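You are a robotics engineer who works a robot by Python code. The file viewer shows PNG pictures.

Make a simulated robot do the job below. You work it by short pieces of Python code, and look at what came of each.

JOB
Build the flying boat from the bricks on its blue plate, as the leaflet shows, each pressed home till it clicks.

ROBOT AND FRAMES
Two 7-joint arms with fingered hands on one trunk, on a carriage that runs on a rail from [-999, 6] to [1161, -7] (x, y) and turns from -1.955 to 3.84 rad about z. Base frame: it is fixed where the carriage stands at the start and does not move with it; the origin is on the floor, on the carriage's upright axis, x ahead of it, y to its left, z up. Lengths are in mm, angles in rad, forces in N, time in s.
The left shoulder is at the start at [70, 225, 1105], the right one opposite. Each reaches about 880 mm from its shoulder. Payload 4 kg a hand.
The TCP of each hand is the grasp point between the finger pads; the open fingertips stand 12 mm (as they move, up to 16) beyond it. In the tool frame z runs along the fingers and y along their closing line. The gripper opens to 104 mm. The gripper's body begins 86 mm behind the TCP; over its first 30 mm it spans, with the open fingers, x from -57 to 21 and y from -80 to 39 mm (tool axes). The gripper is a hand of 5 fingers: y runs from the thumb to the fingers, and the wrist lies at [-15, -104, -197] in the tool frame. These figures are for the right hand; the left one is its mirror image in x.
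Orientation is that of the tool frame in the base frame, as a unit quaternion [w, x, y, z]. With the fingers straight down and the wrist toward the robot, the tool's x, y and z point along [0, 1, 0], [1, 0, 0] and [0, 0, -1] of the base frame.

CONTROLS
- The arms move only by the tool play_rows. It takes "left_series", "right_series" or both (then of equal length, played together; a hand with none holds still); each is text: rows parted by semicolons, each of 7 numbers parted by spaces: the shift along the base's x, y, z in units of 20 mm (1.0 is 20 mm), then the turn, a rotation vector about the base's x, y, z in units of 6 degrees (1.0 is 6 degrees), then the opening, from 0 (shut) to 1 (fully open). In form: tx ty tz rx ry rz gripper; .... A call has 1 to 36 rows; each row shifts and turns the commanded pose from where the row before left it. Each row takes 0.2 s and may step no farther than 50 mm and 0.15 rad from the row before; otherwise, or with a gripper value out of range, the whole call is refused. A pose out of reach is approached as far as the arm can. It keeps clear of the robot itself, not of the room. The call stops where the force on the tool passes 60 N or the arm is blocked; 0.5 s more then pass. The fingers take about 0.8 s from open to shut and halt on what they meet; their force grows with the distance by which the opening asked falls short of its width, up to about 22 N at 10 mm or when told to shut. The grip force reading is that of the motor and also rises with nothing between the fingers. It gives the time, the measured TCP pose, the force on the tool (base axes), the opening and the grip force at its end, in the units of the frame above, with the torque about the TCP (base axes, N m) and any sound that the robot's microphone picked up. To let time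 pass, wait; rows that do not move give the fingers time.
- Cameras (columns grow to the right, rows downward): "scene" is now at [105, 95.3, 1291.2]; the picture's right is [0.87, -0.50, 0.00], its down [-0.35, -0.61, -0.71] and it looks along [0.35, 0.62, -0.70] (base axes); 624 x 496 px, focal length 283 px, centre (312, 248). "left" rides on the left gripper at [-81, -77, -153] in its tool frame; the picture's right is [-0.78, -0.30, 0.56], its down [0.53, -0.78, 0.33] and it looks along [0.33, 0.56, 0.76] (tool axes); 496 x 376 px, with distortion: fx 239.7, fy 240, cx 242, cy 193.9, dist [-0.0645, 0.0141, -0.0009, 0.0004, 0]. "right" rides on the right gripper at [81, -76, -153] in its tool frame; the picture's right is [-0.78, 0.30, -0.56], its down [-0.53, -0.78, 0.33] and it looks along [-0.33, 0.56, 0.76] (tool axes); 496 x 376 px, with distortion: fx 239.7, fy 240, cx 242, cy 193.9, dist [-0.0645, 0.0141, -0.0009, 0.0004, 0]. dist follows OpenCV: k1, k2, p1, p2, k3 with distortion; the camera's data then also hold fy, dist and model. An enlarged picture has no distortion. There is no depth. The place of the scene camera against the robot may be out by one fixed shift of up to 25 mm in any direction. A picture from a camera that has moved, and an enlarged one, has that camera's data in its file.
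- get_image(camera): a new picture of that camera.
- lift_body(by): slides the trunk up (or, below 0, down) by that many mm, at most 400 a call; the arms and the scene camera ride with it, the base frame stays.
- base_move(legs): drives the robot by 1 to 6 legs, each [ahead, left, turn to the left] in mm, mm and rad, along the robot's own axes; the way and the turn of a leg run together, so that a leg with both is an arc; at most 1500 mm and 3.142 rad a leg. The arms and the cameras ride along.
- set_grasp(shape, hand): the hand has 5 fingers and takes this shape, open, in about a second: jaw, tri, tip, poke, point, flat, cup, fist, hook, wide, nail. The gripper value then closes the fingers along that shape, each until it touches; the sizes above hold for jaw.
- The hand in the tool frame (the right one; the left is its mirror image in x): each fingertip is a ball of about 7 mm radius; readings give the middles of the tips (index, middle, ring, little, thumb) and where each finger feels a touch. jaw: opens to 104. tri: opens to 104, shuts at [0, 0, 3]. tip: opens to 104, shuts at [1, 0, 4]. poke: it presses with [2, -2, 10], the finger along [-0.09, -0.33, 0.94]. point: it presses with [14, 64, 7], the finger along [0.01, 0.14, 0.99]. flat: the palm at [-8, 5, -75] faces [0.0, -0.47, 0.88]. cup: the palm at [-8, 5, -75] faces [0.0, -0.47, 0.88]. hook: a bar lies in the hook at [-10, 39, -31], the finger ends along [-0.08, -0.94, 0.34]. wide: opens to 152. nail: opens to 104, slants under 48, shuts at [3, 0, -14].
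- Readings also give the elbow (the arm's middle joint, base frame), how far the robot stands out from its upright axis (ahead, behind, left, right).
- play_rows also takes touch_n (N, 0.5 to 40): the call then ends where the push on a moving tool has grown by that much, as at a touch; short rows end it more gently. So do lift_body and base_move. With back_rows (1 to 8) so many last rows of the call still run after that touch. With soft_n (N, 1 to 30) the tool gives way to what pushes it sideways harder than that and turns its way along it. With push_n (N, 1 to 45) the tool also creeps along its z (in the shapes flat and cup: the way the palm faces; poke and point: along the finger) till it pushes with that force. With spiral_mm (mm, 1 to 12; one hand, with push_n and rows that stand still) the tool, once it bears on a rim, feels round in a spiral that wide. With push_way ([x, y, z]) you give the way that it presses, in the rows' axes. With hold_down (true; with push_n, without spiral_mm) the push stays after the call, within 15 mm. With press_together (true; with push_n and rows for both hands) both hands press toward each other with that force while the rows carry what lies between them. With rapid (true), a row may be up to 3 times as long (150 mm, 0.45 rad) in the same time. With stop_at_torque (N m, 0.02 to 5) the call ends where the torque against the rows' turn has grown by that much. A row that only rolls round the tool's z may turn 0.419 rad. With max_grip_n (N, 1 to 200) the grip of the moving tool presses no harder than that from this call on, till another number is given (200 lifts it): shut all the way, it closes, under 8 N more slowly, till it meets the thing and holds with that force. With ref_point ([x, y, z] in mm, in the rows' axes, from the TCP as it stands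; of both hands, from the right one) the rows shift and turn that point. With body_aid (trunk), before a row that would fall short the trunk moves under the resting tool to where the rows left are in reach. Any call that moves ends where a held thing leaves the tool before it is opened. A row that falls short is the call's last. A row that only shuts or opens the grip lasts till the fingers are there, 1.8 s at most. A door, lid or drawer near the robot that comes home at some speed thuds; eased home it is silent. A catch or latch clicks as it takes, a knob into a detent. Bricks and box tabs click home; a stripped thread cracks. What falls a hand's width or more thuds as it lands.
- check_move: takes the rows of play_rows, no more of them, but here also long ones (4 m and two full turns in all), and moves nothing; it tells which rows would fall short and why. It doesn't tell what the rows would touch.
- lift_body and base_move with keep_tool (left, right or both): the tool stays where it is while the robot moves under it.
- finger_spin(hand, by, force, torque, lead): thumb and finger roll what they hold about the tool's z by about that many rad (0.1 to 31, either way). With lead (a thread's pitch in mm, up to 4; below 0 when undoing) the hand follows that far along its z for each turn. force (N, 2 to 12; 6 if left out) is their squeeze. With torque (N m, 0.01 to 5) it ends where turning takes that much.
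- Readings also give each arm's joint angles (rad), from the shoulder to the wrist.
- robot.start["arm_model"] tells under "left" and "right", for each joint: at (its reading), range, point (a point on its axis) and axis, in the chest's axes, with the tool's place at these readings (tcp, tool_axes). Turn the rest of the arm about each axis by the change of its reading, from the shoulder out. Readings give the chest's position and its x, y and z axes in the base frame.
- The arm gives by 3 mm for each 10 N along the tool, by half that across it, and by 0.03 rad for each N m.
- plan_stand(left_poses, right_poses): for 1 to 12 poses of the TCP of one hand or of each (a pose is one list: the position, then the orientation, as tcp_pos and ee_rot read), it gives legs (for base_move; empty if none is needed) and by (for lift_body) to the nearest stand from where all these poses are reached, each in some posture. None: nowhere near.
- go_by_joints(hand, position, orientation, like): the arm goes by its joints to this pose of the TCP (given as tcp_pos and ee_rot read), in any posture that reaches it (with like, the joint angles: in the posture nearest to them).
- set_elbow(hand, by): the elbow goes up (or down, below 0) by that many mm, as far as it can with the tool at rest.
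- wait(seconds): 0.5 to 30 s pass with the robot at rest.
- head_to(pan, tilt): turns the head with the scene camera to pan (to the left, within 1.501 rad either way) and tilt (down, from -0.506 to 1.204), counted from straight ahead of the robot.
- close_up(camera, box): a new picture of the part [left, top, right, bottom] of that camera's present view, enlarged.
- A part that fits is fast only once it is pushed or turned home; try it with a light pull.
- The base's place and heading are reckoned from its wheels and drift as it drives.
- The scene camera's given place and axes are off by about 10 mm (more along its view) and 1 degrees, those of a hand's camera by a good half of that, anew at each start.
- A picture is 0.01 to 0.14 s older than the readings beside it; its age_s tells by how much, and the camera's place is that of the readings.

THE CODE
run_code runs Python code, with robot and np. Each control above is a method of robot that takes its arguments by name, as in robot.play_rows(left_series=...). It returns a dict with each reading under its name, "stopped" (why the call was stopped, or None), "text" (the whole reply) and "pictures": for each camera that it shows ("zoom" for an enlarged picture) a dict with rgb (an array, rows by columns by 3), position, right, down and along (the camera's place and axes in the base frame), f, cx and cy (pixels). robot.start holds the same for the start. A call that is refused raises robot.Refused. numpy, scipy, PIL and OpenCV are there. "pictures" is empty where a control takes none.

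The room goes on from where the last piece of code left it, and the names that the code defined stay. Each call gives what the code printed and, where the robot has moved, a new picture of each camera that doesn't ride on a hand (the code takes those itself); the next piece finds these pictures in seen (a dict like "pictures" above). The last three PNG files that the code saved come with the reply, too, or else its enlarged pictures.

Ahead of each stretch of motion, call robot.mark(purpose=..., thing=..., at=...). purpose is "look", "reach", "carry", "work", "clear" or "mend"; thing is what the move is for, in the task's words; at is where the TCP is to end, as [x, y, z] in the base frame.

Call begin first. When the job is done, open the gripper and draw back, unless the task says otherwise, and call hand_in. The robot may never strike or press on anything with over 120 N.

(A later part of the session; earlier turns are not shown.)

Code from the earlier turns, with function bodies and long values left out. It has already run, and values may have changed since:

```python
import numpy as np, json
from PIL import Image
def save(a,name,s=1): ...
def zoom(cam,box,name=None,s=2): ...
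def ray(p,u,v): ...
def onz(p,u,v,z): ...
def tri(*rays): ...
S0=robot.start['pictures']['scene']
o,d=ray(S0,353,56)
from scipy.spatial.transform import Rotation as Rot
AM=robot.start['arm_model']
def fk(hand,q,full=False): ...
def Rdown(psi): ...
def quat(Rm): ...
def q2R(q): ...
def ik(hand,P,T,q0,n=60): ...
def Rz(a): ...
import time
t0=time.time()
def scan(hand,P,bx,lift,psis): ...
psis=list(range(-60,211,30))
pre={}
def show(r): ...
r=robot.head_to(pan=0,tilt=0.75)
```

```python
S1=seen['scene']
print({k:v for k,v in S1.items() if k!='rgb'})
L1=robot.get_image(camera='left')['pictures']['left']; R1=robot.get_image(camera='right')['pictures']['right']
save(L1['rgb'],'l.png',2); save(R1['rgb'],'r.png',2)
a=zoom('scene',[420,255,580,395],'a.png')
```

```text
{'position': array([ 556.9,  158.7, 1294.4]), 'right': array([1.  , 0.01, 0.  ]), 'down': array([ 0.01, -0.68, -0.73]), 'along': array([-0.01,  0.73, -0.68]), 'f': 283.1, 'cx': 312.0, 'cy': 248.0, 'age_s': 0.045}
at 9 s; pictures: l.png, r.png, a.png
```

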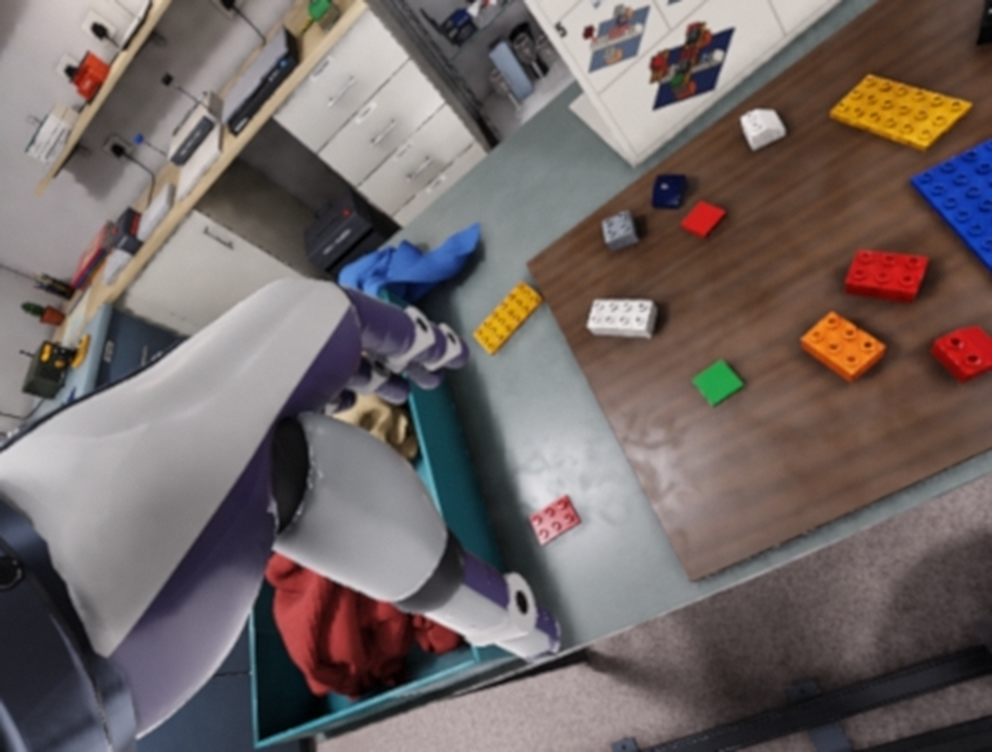

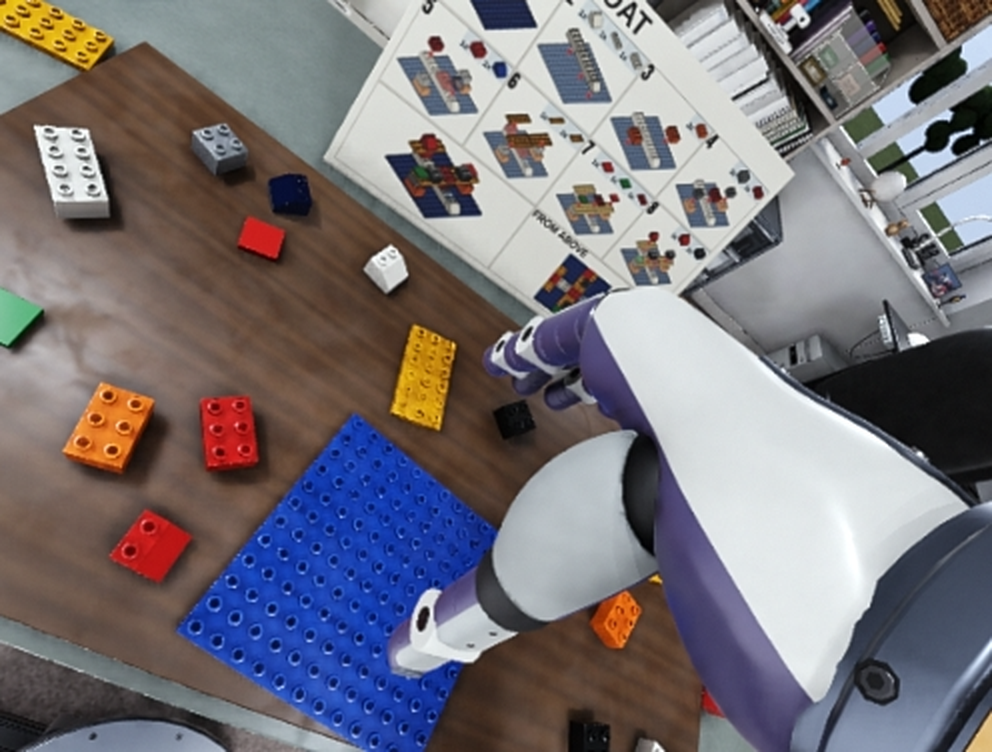

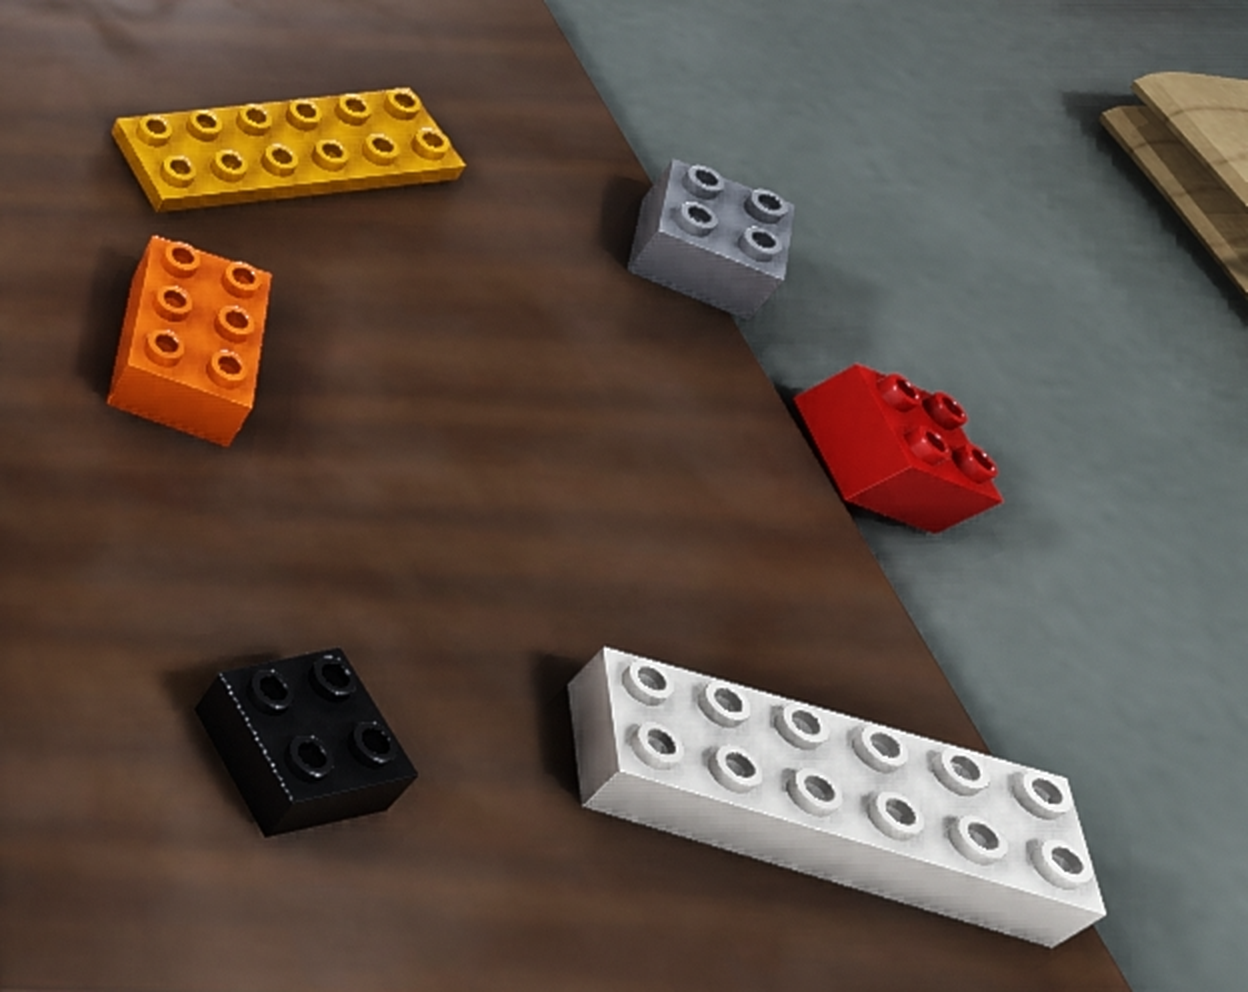

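```python
def rot_save(z,name,ang,s=2.5):
    im=Image.fromarray(z['rgb']).resize((int(z['rgb'].shape[1]*s),int(z['rgb'].shape[0]*s)),Image.LANCZOS).rotate(ang,Image.BICUBIC,expand=False);im.save(name)
a=zoom('right',[305,70,390,150]);rot_save(a,'a.png',45)
b=zoom('scene',[295,150,385,220],'b.png')
c=zoom('right',[190,10,310,115]);rot_save(c,'c.png',45)
```

```text
at 9 s; pictures: a.png, b.png, c.png
```

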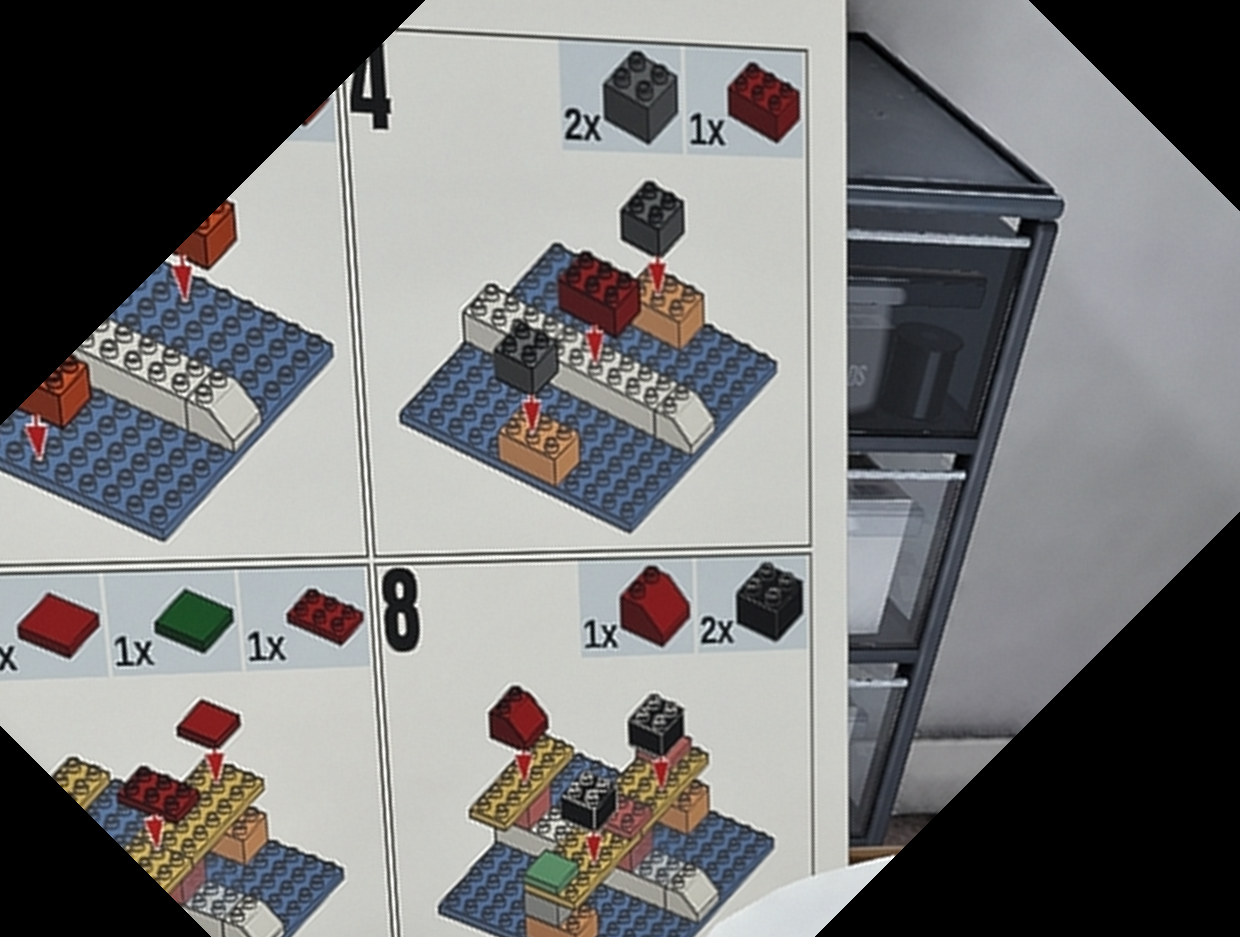

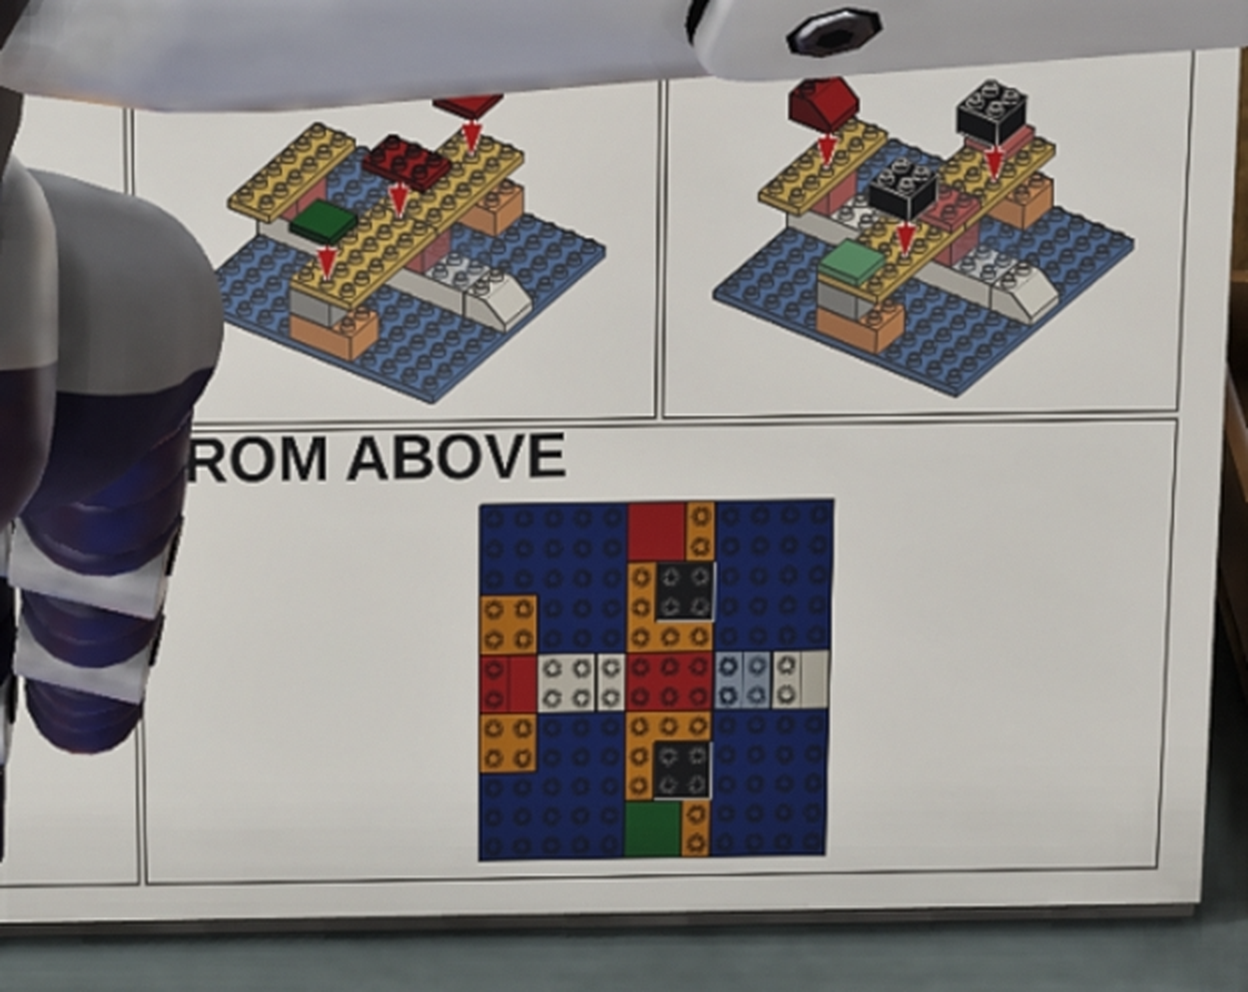

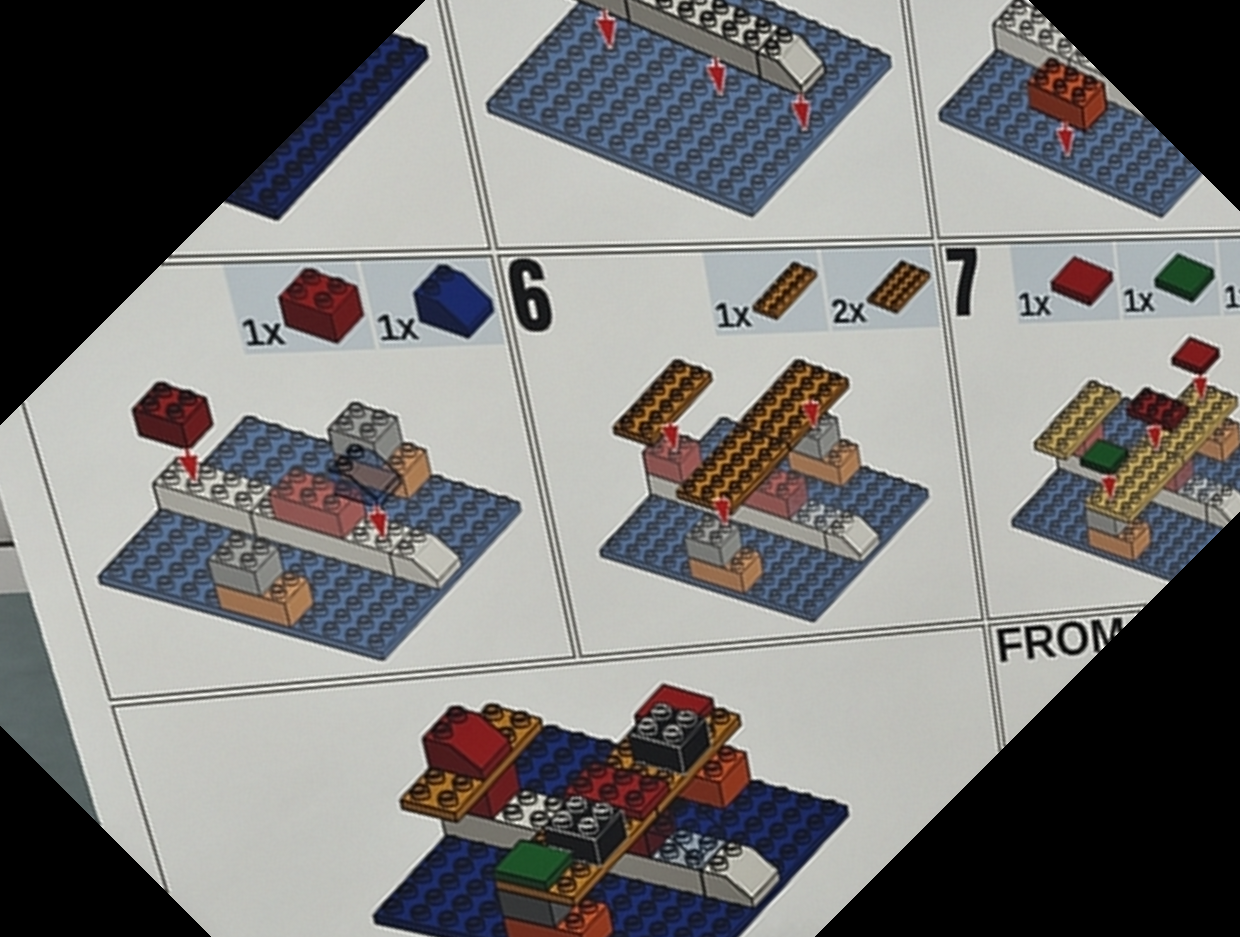

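```python
src=r'''
import numpy as np, cv2
from scipy.spatial.transform import Rotation as Rot
from scipy.ndimage import map_coordinates, gaussian_filter
from scipy.optimize import least_squares
from PIL import Image
G=dict(P=16.0,gap=0.1,H=19.2,h=6.4,sr=4.8,si=3.0,sh=3.4,lip=3.2)
def TT(R=np.eye(3),t=(0,0,0)):
    M=np.eye(4);M[:3,:3]=R;M[:3,3]=t;return M
def Tyaw(x,y,z,deg): return TT(Rot.from_rotvec([0,0,np.radians(deg)]).as_matrix(),(x,y,z))
def dT(v): return TT(Rot.from_rotvec(v[3:6]).as_matrix(),v[:3])
inv=np.linalg.inv
def desc(T):
    R=T[:3,:3];yaw=np.degrees(np.arctan2(R[1,0]-R[0,1],R[0,0]+R[1,1]))
    return 'xyz %.2f %.2f %.2f yaw %.2f up(%.2f,%.2f)deg'%(*T[:3,3],yaw,np.degrees(np.arcsin(R[0,2])),np.degrees(np.arcsin(R[1,2])))
def yawof(T):
    R=T[:3,:3];return np.degrees(np.arctan2(R[1,0]-R[0,1],R[0,0]+R[1,1]))
def camT(p):
    R=np.column_stack([p['right'],p['down'],p['along']]);U,_,V=np.linalg.svd(R);return TT(U@V,p['position'])
def projc(p,Xc):
    x=Xc[:,0]/Xc[:,2];y=Xc[:,1]/Xc[:,2]
    if p.get('dist') is not None:
        k1,k2,p1,p2,k3=p['dist'];r2=x*x+y*y;s=1+k1*r2+k2*r2*r2
        x,y=x*s+2*p1*x*y+p2*(r2+2*x*x),y*s+p1*(r2+2*y*y)+2*p2*x*y
    return np.column_stack([p['f']*x+p['cx'],p.get('fy',p['f'])*y+p['cy']])
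def ap(T,X): return np.asarray(X,float)@T[:3,:3].T+T[:3,3]
def geom(spec):
    kind,nx,ny=spec;P=G['P'];a=nx*P/2-G['gap'];b=ny*P/2-G['gap']
    H=G['H'] if kind in('brick','slope') else G['h']
    if kind=='slope': prof=[(-a,0),(a,0),(a,G['lip']),(-a+P-G['gap'],H),(-a,H)]
    else: prof=[(-a,0),(a,0),(a,H),(-a,H)]
    st=[((i-(nx-1)/2)*P,(j-(ny-1)/2)*P) for i in range(1 if kind=='slope' else nx) for j in range(ny)] if kind!='tile' else []
    return prof,b,H,np.array(st).reshape(-1,2)
def planes(spec):
    prof,b,H,st=geom(spec);pl=[((0,1,0),b),((0,-1,0),b)]
    for i in range(len(prof)):
        p,q=np.array(prof[i]),np.array(prof[(i+1)%len(prof)]);d=q-p;n=np.array([d[1],-d[0]]);n/=np.linalg.norm(n)
        pl.append(((n[0],0,n[1]),n@p))
    return np.array([x[0] for x in pl],float),np.array([x[1] for x in pl])
def hidden(spec,X,c,eps=0.25):
    # X, c in the part's frame: is the way from X to c blocked by the part?
    D=c-X;L=np.linalg.norm(D,axis=1);D=D/L[:,None]
    N,d=planes(spec);num=(d-0.05)[None]-X@N.T;den=D@N.T
    with np.errstate(divide='ignore',invalid='ignore'): t=num/den
    t0=np.where(den<0,t,-1e9).max(1);t1=np.where(den>0,t,1e9).min(1)
    hid=(t1>np.maximum(t0,eps))&(t0<L)
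    prof,b,H,st=geom(spec)
    if len(st):
        ta=(H-X[:,2])/D[:,2];tb=(H+G['sh']-0.05-X[:,2])/D[:,2];lo=np.maximum(np.minimum(ta,tb),eps);hi=np.maximum(ta,tb)
        dd=(D[:,:2]**2).sum(1)+1e-9
        rel=st[None]-X[:,None,:2];tc=(rel*D[:,None,:2]).sum(2)/dd[:,None]
        tc=np.clip(tc,lo[:,None],np.maximum(hi,lo)[:,None])
        dist=np.linalg.norm(rel-tc[...,None]*D[:,None,:2],axis=2)
        hid|=((dist<G['sr']-0.1).any(1))&(hi>lo)
    return hid
def samples(spec,step=1.5,nr=16):
    prof,b,H,st=geom(spec);X=[];Tn=[];K=[]
    def seg(p,q,k):
        p,q=np.array(p,float),np.array(q,float);L=np.linalg.norm(q-p);n=max(1,int(L/step))
        for s in (np.arange(n)+.5)/n: X.append(p+s*(q-p));Tn.append((q-p)/L);K.append(k)
    for i in range(len(prof)):
        p,q=prof[i],prof[(i+1)%len(prof)]
        seg((p[0],-b,p[1]),(p[0],b,p[1]),1 if p[1]==0 else 0)
        for y in(-b,b): seg((p[0],y,p[1]),(q[0],y,q[1]),1 if p[1]==0 and q[1]==0 else 0)
    for s in st:
        for a in (np.arange(nr)+.5)*2*np.pi/nr:
            c,n=np.cos(a),np.sin(a)
            for r,z,k in((G['sr'],H+G['sh'],2),(G['si'],H+G['sh'],3),(G['sr'],H,4)):
                X.append((s[0]+r*c,s[1]+r*n,z));Tn.append((-n,c,0));K.append(k)
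    return np.array(X,float),np.array(Tn,float),np.array(K)
def visible(p,Tc,spec,T,others=(),step=1.5,nr=16,kinds=(0,1,2,3,4)):
    X,Tn,K=samples(spec,step,nr);M=inv(Tc)@T
    Xc=ap(M,X);uv=projc(p,Xc);h,w=p['rgb'].shape[:2]
    ok=(Xc[:,2]>20)&(np.abs(Xc[:,:2]/Xc[:,2:]).max(1)<1.4)&(uv[:,0]>3)&(uv[:,0]<w-4)&(uv[:,1]>3)&(uv[:,1]<h-4)&np.isin(K,kinds)
    X,Tn,K=X[ok],Tn[ok],K[ok]
    if not len(X): return X,Tn,K
    ok=~hidden(spec,X,inv(M)[:3,3])
    for s2,T2 in others:
        ok&=~hidden(s2,ap(inv(T2)@T,X),(inv(T2)@Tc)[:3,3],eps=-0.3)
    return X[ok],Tn[ok],K[ok]
def pnp(p,Tc,X,uv,T0):
    f=lambda v:(projc(p,ap(inv(Tc)@T0@dT(v),X))-np.array(uv)).ravel()
    s=least_squares(f,np.zeros(6));return T0@dT(s.x),np.sqrt(np.mean(s.fun**2))
def overlay(p,Tc,items,name=None,s=2,pts=None):
    im=cv2.resize(np.ascontiguousarray(p['rgb']),None,fx=s,fy=s,interpolation=cv2.INTER_CUBIC)
    for i,(spec,T) in enumerate(items):
        X,_,K=visible(p,Tc,spec,T,[o for j,o in enumerate(items) if j!=i],step=1.2,nr=16)
        if not len(X):continue
        for u,v in projc(p,ap(inv(Tc)@T,X)):
            cv2.circle(im,(int((u*s-.5)*16),int((v*s-.5)*16)),16,(0,255,255) if i%2 else (255,0,255),-1,cv2.LINE_AA,4)
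    if pts is not None:
        for u,v in projc(p,ap(inv(Tc),pts)): cv2.drawMarker(im,(int(u*s),int(v*s)),(0,255,0),cv2.MARKER_CROSS,14,1)
    if name: Image.fromarray(im).save(name)
    return im
'''
open('vis.py','w').write(src);exec(src)
a=zoom('left',[225,125,345,185],'a.png')
b=zoom('scene',[5,215,255,372],'b.png')
c=zoom('right',[80,200,260,376],'c.png')
```

```text
at 9 s; pictures: a.png, b.png, c.png
```

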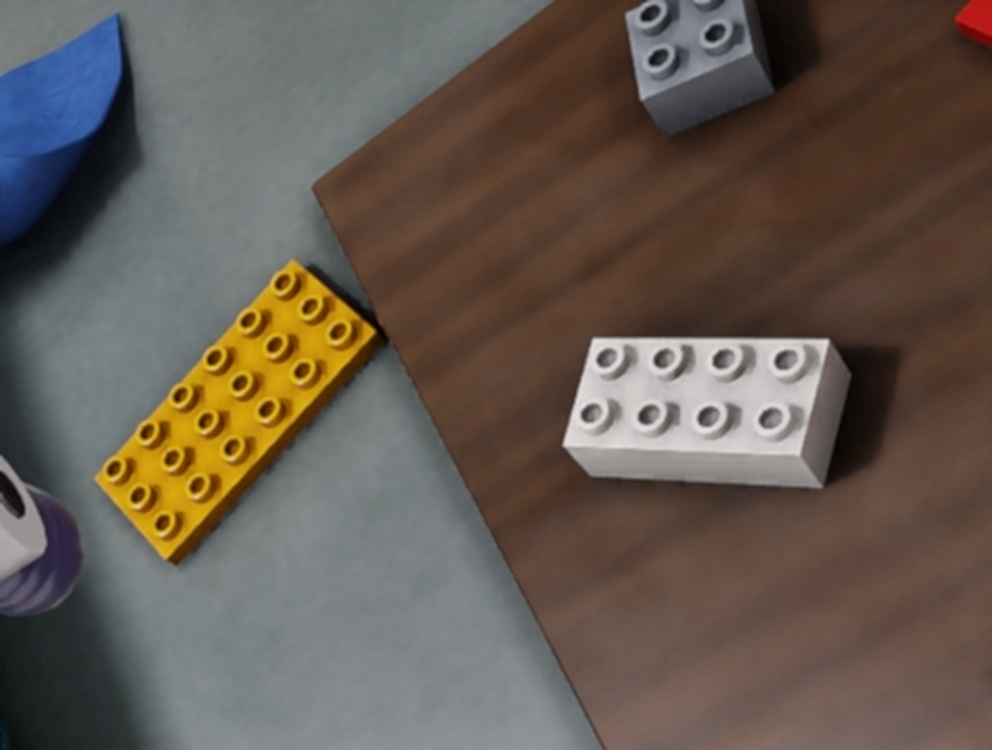

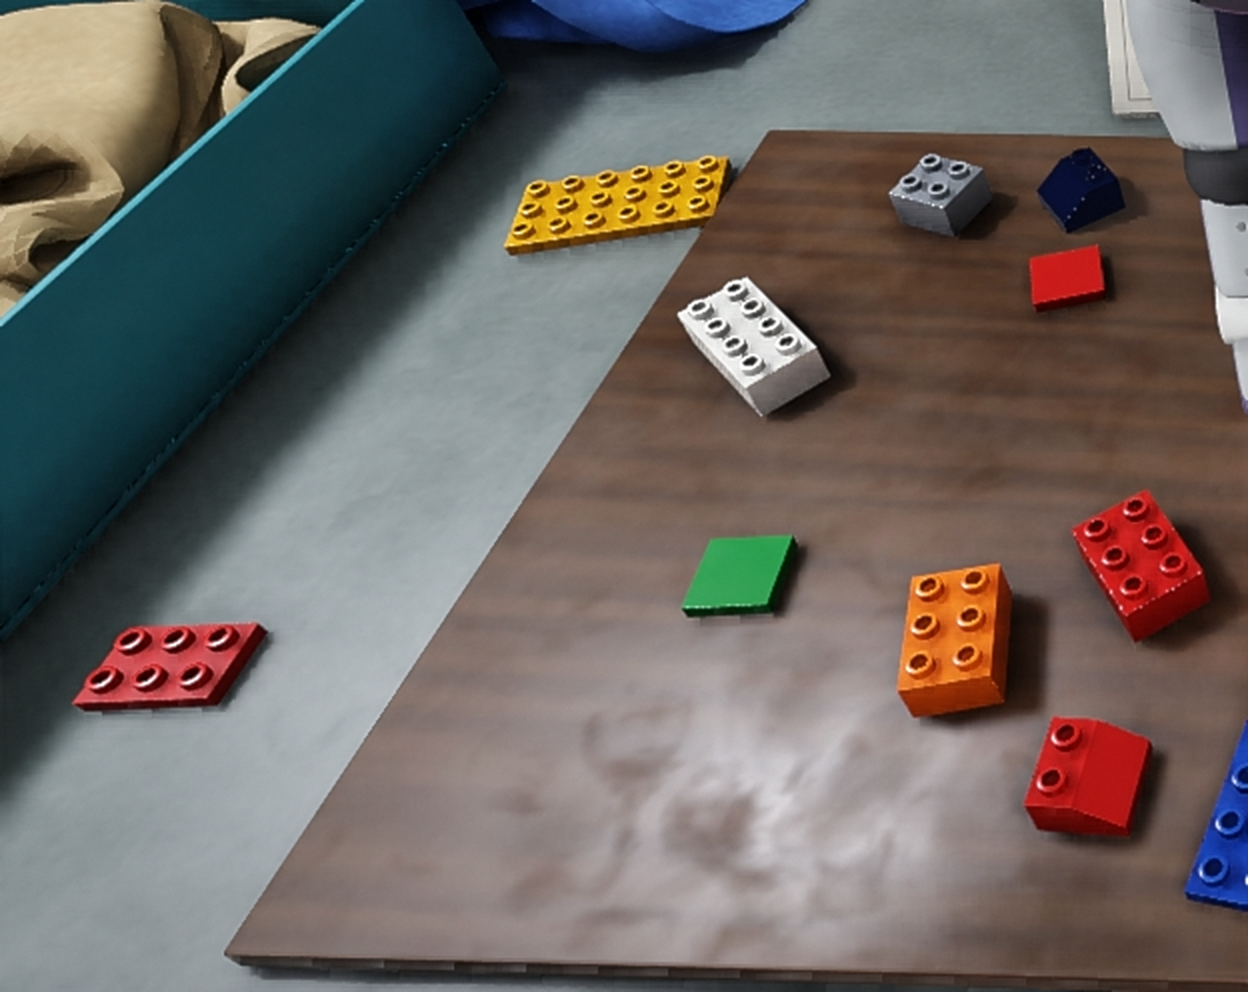

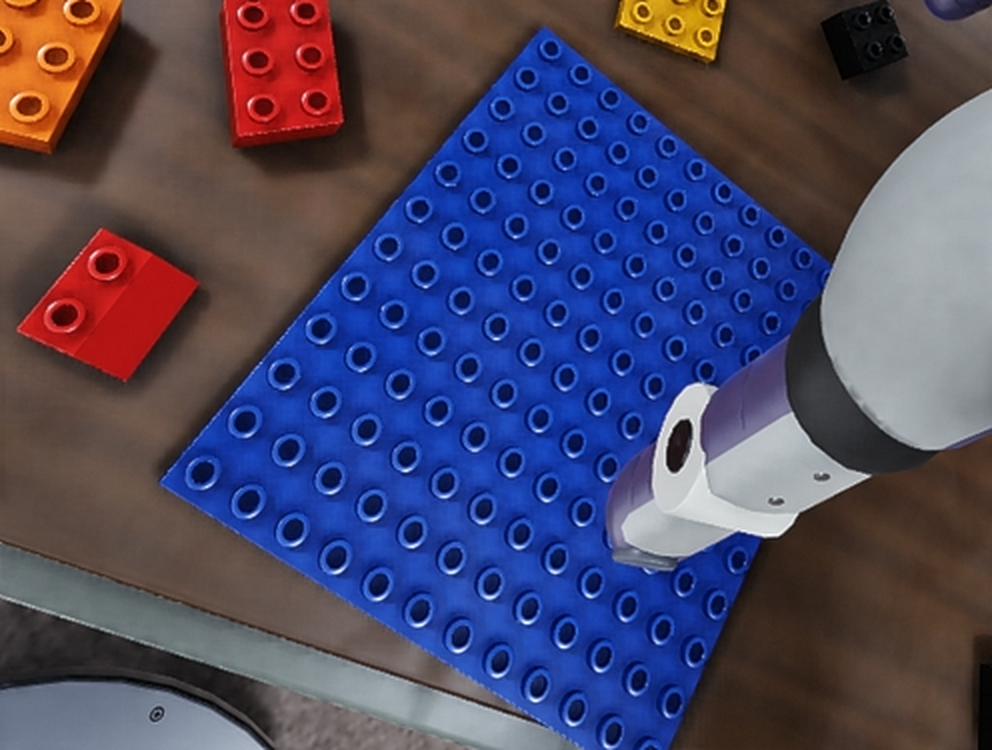

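```python
src2=r'''
def prep(p):
    if '_g' not in p:
        im=np.sqrt(p['rgb'].astype(np.float32)/255+0.01)
        p['_g']=([gaussian_filter(im[...,c],0.9,order=(0,1)) for c in range(3)],[gaussian_filter(im[...,c],0.9,order=(1,0)) for c in range(3)])
    return p['_g']
def match(p,Tc,T,X,Tn,sig,thr=0.004):
    gx,gy=prep(p);M=inv(Tc)@T
    uv=projc(p,ap(M,X));t=projc(p,ap(M,X+0.05*Tn))-uv;t/=np.linalg.norm(t,axis=1)[:,None]+1e-12
    n=np.column_stack([-t[:,1],t[:,0]]);ds=0.5 if sig>1.5 else 0.25
    s=np.arange(-2.5*sig-1,2.5*sig+1+1e-6,ds)
    Q=uv[:,None]+s[None,:,None]*n[:,None]-0.5;co=[Q[...,1],Q[...,0]]
    gn=0;gt=0
    for c in range(3):
        a=map_coordinates(gx[c],co,order=1,mode='nearest');b=map_coordinates(gy[c],co,order=1,mode='nearest')
        gn=gn+(a*n[:,:1]+b*n[:,1:])**2;gt=gt+(a*t[:,:1]+b*t[:,1:])**2
    g=np.sqrt(gn);al=(gn/(gn+gt+1e-12))**3
    pk=np.zeros_like(g,bool);pk[:,1:-1]=(g[:,1:-1]>=g[:,:-2])&(g[:,1:-1]>g[:,2:])
    st=g/(g+0.02)*al*(g>thr)
    sc=pk*st*np.exp(-0.5*(s/sig)**2)[None]
    j=np.clip(sc.argmax(1),1,len(s)-2);i=np.arange(len(X))
    den=g[i,j-1]-2*g[i,j]+g[i,j+1];off=np.clip(0.5*(g[i,j-1]-g[i,j+1])/np.where(np.abs(den)<1e-9,-1e-9,den),-1,1)
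    d=s[j]+off*ds;w=sc[i,j]
    if p.get('mask') is not None:
        w=w*map_coordinates(p['mask'].astype(np.float32),[uv[:,1]-.5,uv[:,0]-.5],order=1)
    return uv+d[:,None]*n,n,w,d
def refine(views,spec,T,others=(),sigs=(6,4,3,2,1.5,1,1),prior=None,kinds=(0,1,2,3,4),nr=16,ret=False):
    # prior: (T0, sigma6 in the part's frame)
    for sg in sigs:
      for rep in range(2):
        H=np.zeros((6,6));g=np.zeros(6);tot=0;num=0;obs=[]
        for p,Tc in views:
            X,Tn,K=visible(p,Tc,spec,T,others,kinds=kinds,nr=nr)
            if len(X)<3:continue
            q,n,w,d=match(p,Tc,T,X,Tn,sg);M=inv(Tc)@T;uv=projc(p,ap(M,X))
            J=np.column_stack([((projc(p,ap(M@dT(e*h),X))-uv)*n).sum(1)/h for e,h in zip(np.eye(6),[1e-3]*3+[1e-5]*3)])
            w2=w/(sg*sg*4)
            H+=J.T@(J*w2[:,None]);g+=J.T@(w2*d);tot+=w.sum();num+=len(X);obs.append((p,Tc,X,q,n,w,d,K))
        if prior is not None:
            E=inv(T)@prior[0];e=np.r_[E[:3,3],Rot.from_matrix(E[:3,:3]).as_rotvec()];W=np.diag(1/np.array(prior[1],float)**2);H+=W;g+=W@e
        H+=np.diag([1e-4]*3+[1e-1]*3)
        T=T@dT(np.linalg.solve(H,g))
    sc=tot/max(num,1)
    return (T,sc,obs,H) if ret else (T,sc)
'''
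open('vis2.py','w').write(src2);exec(src2)
Zw=zoom('scene',[485,335,575,395],'a.png')
print(Zw['f'])
Zr=zoom('right',[20,185,140,295],'b.png')
```

```text
1963.0
at 9 s; pictures: a.png, b.png
```

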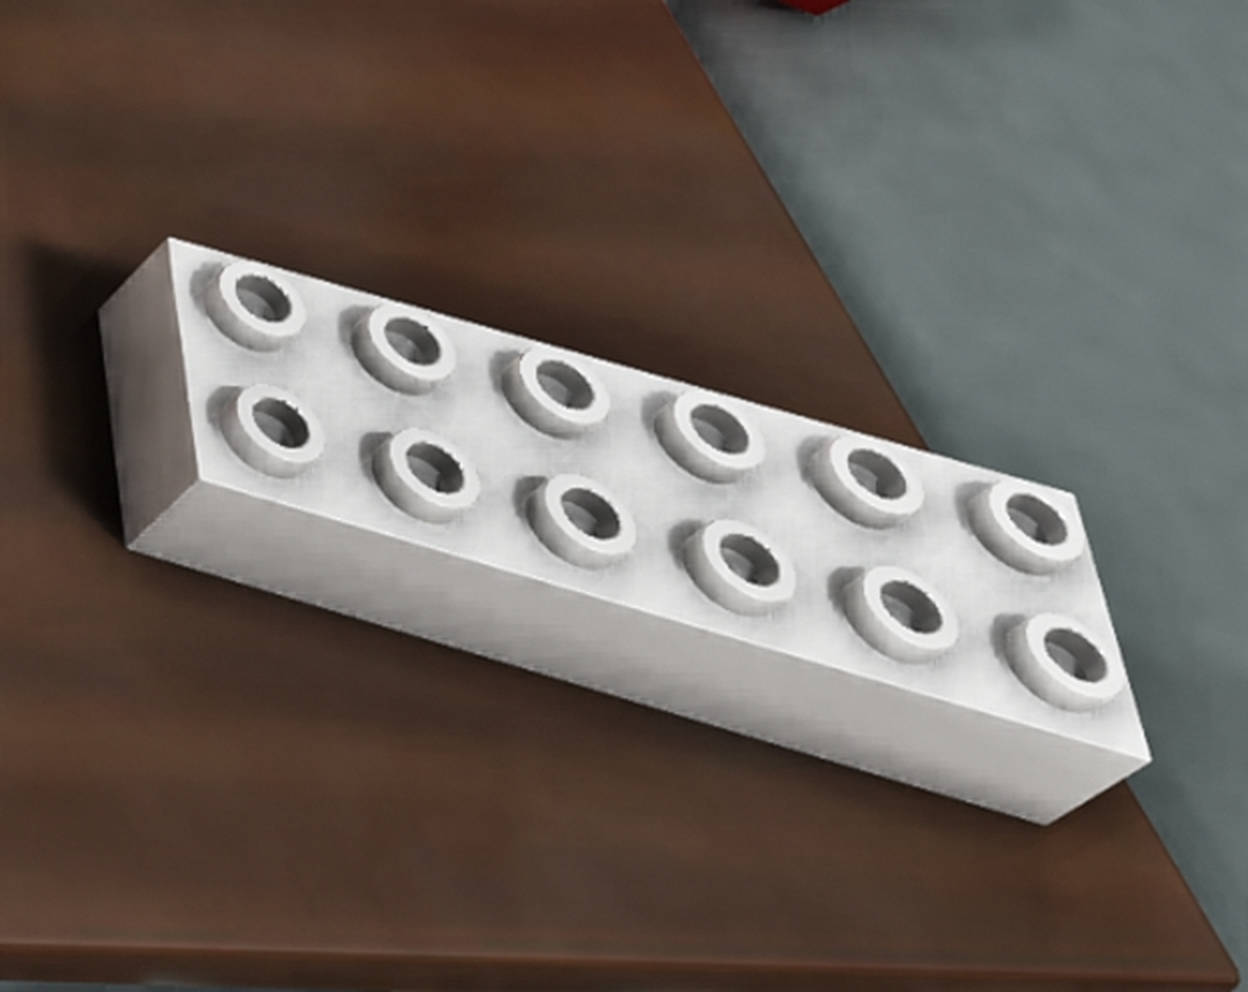

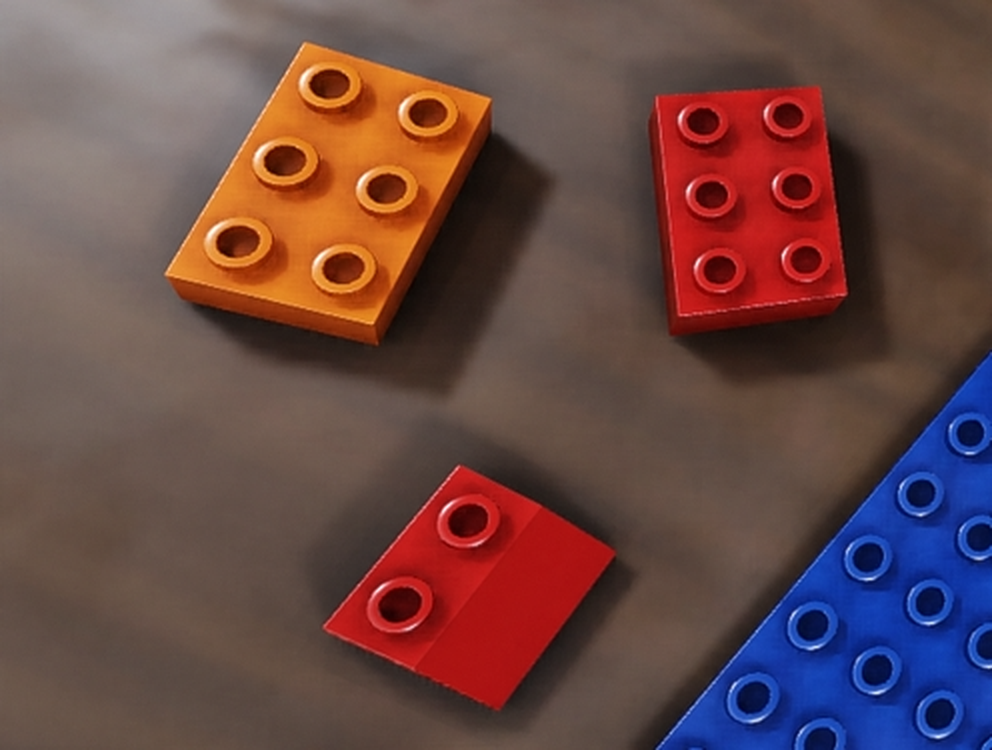

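```python
a,b=47.9,15.9
uvc=np.array([(169,238),(1074,494),(1151,759),(201,480),(128,547),(1045,824),(100,313)])/2
uvs=np.array([(263,298),(411,341),(565,385),(718,429),(877,474),(1037,520),(280,422),(434,468),(590,514),(749,560),(911,607),(1075,656)])/2
def f(v):
    H,sh,gap=v[6:9];a=48-gap;b=16-gap
    X=[(-a,b,H),(a,b,H),(a,-b,H),(-a,-b,H),(-a,-b,0),(a,-b,0),(-a,b,0)]+[((i-2.5)*16,y,H+sh) for y in(8,-8) for i in range(6)]
    return (projc(Zw,ap(inv(camT(Zw))@Tyaw(930,350,825,-25)@dT(v[:6]),X))-np.vstack([uvc,uvs])).ravel()
s=least_squares(f,[0,0,0,0,0,0,19.2,3.4,0.1]);print(s.x,np.abs(s.fun).max())
Tw=Tyaw(930,350,825,-25)@dT(s.x[:6]);print(desc(Tw))
Tw,sc,obs,Hh=refine([(Zw,camT(Zw))],('brick',6,2),Tw,sigs=(3,2,1.5,1),ret=True);print(desc(Tw),sc)
overlay(Zw,camT(Zw),[(('brick',6,2),Tw)],'a.png')
# radii
p,Tc,X,q,n,w,d,K=obs[0]
def backz(p,Tc,T,q,z):
    M=inv(T)@Tc;D=np.column_stack([(q[:,0]-p['cx'])/p['f'],(q[:,1]-p['cy'])/p['f'],np.ones(len(q))])@M[:3,:3].T
    return M[:3,3]+D*((z-M[2,3])/D[:,2])[:,None]
for k in(2,3,4):
    m=(K==k)&(w>0.2);Y=backz(p,Tc,Tw,q[m],X[m,2]);st=geom(('brick',6,2))[3]
    r=np.linalg.norm(Y[:,None,:2]-st[None],axis=2).min(1);print(k,m.sum(),np.median(r),r.std())
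```

```text
[-28.5    5.05   3.74   0.01   0.01   0.11  19.04   4.01   0.44] 1.0474910246064155
xyz 906.31 366.62 828.74 yaw -18.67 up(0.11,-0.84)deg
xyz 906.84 366.95 828.08 yaw -18.59 up(0.37,-0.76)deg 0.5263428152833093
2 137 4.598135797214237 0.15880887583851228
3 181 2.9150716654821895 0.24459472735721574
4 89 4.940152786786816 0.09283719529153643
at 9 s; pictures: a.png
```

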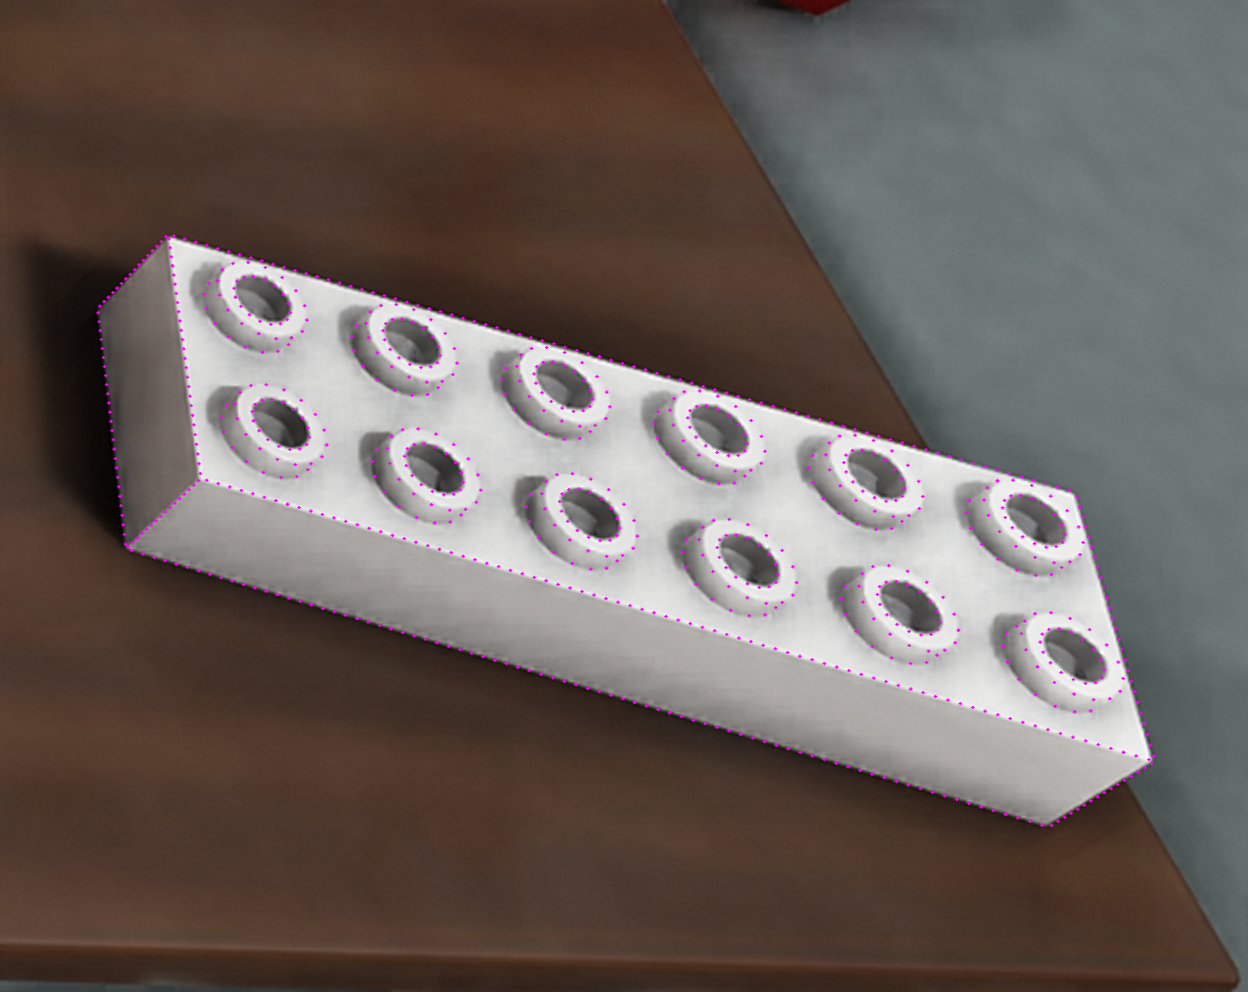

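```python
def init_top(p,spec,uv,Tc=None,z0=826):
    # uv: 4 top corners in order (-a,-b),(a,-b),(a,b),(-a,b) seen from above, counter-clockwise
    Tc=camT(p) if Tc is None else Tc
    prof,b,H,st=geom(spec);a=prof[1][0];X=np.array([(-a,-b,H),(a,-b,H),(a,b,H),(-a,b,H)])
    W=np.array([onz(p,u,v,z0+H) for u,v in uv]);d=W[1]-W[0]+W[2]-W[3];c=W.mean(0)
    return pnp(p,Tc,X,uv,Tyaw(c[0],c[1],z0,np.degrees(np.arctan2(d[1],d[0]))))
def dimfit(items):
    A=[];B=[];n=len(items)
    for i,(p,spec,T) in enumerate(items):
        T,sc,obs,_=refine([(p,camT(p))],spec,T,sigs=(2,1.5,1),ret=True);items[i]=(p,spec,T)
        p,Tc,X,q,nn,w,d,K=obs[0];prof,b,H,st=geom(spec);a=prof[1][0];M=inv(Tc)@T;uv=projc(p,ap(M,X))
        row=np.zeros((len(X),6*n+5))
        for k,(e,h) in enumerate(zip(np.eye(6),[1e-3]*3+[1e-5]*3)): row[:,6*i+k]=((projc(p,ap(M@dT(e*h),X))-uv)*nn).sum(1)/h
        rad=X[:,None,:2]-st[None];rad=rad[np.arange(len(X)),np.linalg.norm(rad,axis=2).argmin(1)];rad=np.c_[rad/np.linalg.norm(rad,axis=1)[:,None],np.zeros(len(X))]
        ez=np.array([0,0,1.]);ds=[np.c_[-np.sign(X[:,0])*(abs(X[:,0])>a-1e-3),-np.sign(X[:,1])*(abs(X[:,1])>b-1e-3),0*X[:,0]],(X[:,2]>H-1e-3)[:,None]*ez*(spec[0]=='brick'),np.isin(K,(2,3))[:,None]*ez,np.isin(K,(2,4))[:,None]*rad,(K==3)[:,None]*rad]
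        for k,D in enumerate(ds): row[:,6*n+k]=((projc(p,ap(M,X+1e-3*D))-uv)*nn).sum(1)/1e-3
        A.append(row*np.sqrt(w)[:,None]);B.append(d*np.sqrt(w))
    x=np.linalg.lstsq(np.vstack(A),np.concatenate(B),rcond=None)[0]
    for k,nm in enumerate(['gap','H','sh','sr','si']):G[nm]+=x[6*n+k]
    print({k:round(v,2) for k,v in G.items()})
G.update(gap=0.3,sh=3.8,sr=4.7,si=2.9)
To,e=init_top(Zr,('brick',3,2),np.array([(378,320),(492,98),(305,42),(164,274)])/2);print(desc(To),e)
Tr,e=init_top(Zr,('brick',3,2),np.array([(847,294),(821,86),(655,95),(679,315)])/2);print(desc(Tr),e)
items=[(Zw,('brick',6,2),Tw),(Zr,('brick',3,2),To),(Zr,('brick',3,2),Tr)]
for i in range(4): dimfit(items)
for it in items: print(desc(it[2]))
overlay(Zr,camT(Zr),[it[1:] for it in items[1:]],'a.png')
Zp=zoom('scene',[235,272,380,402],'b.png')
```

```text
xyz 334.19 435.26 835.36 yaw 103.53 up(-2.23,4.27)deg 0.45694738513369626
xyz 393.05 470.19 833.71 yaw 128.04 up(-0.97,1.44)deg 0.2776662606203281
{'P': 16.0, 'gap': np.float64(0.23), 'H': np.float64(19.0), 'h': 6.4, 'sr': np.float64(4.65), 'si': np.float64(2.91), 'sh': np.float64(4.12), 'lip': 3.2}
{'P': 16.0, 'gap': np.float64(0.22), 'H': np.float64(18.99), 'h': 6.4, 'sr': np.float64(4.64), 'si': np.float64(2.91), 'sh': np.float64(4.15), 'lip': 3.2}
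{'P': 16.0, 'gap': np.float64(0.22), 'H': np.float64(18.99), 'h': 6.4, 'sr': np.float64(4.64), 'si': np.float64(2.91), 'sh': np.float64(4.15), 'lip': 3.2}
{'P': 16.0, 'gap': np.float64(0.22), 'H': np.float64(18.99), 'h': 6.4, 'sr': np.float64(4.64), 'si': np.float64(2.91), 'sh': np.float64(4.15), 'lip': 3.2}
xyz 906.40 366.78 828.58 yaw -18.64 up(0.09,-1.18)deg
xyz 332.79 437.12 831.10 yaw 102.77 up(-0.58,-0.05)deg
xyz 393.03 470.83 832.51 yaw 128.19 up(-0.81,-0.17)deg
at 9 s; pictures: a.png, b.png
```

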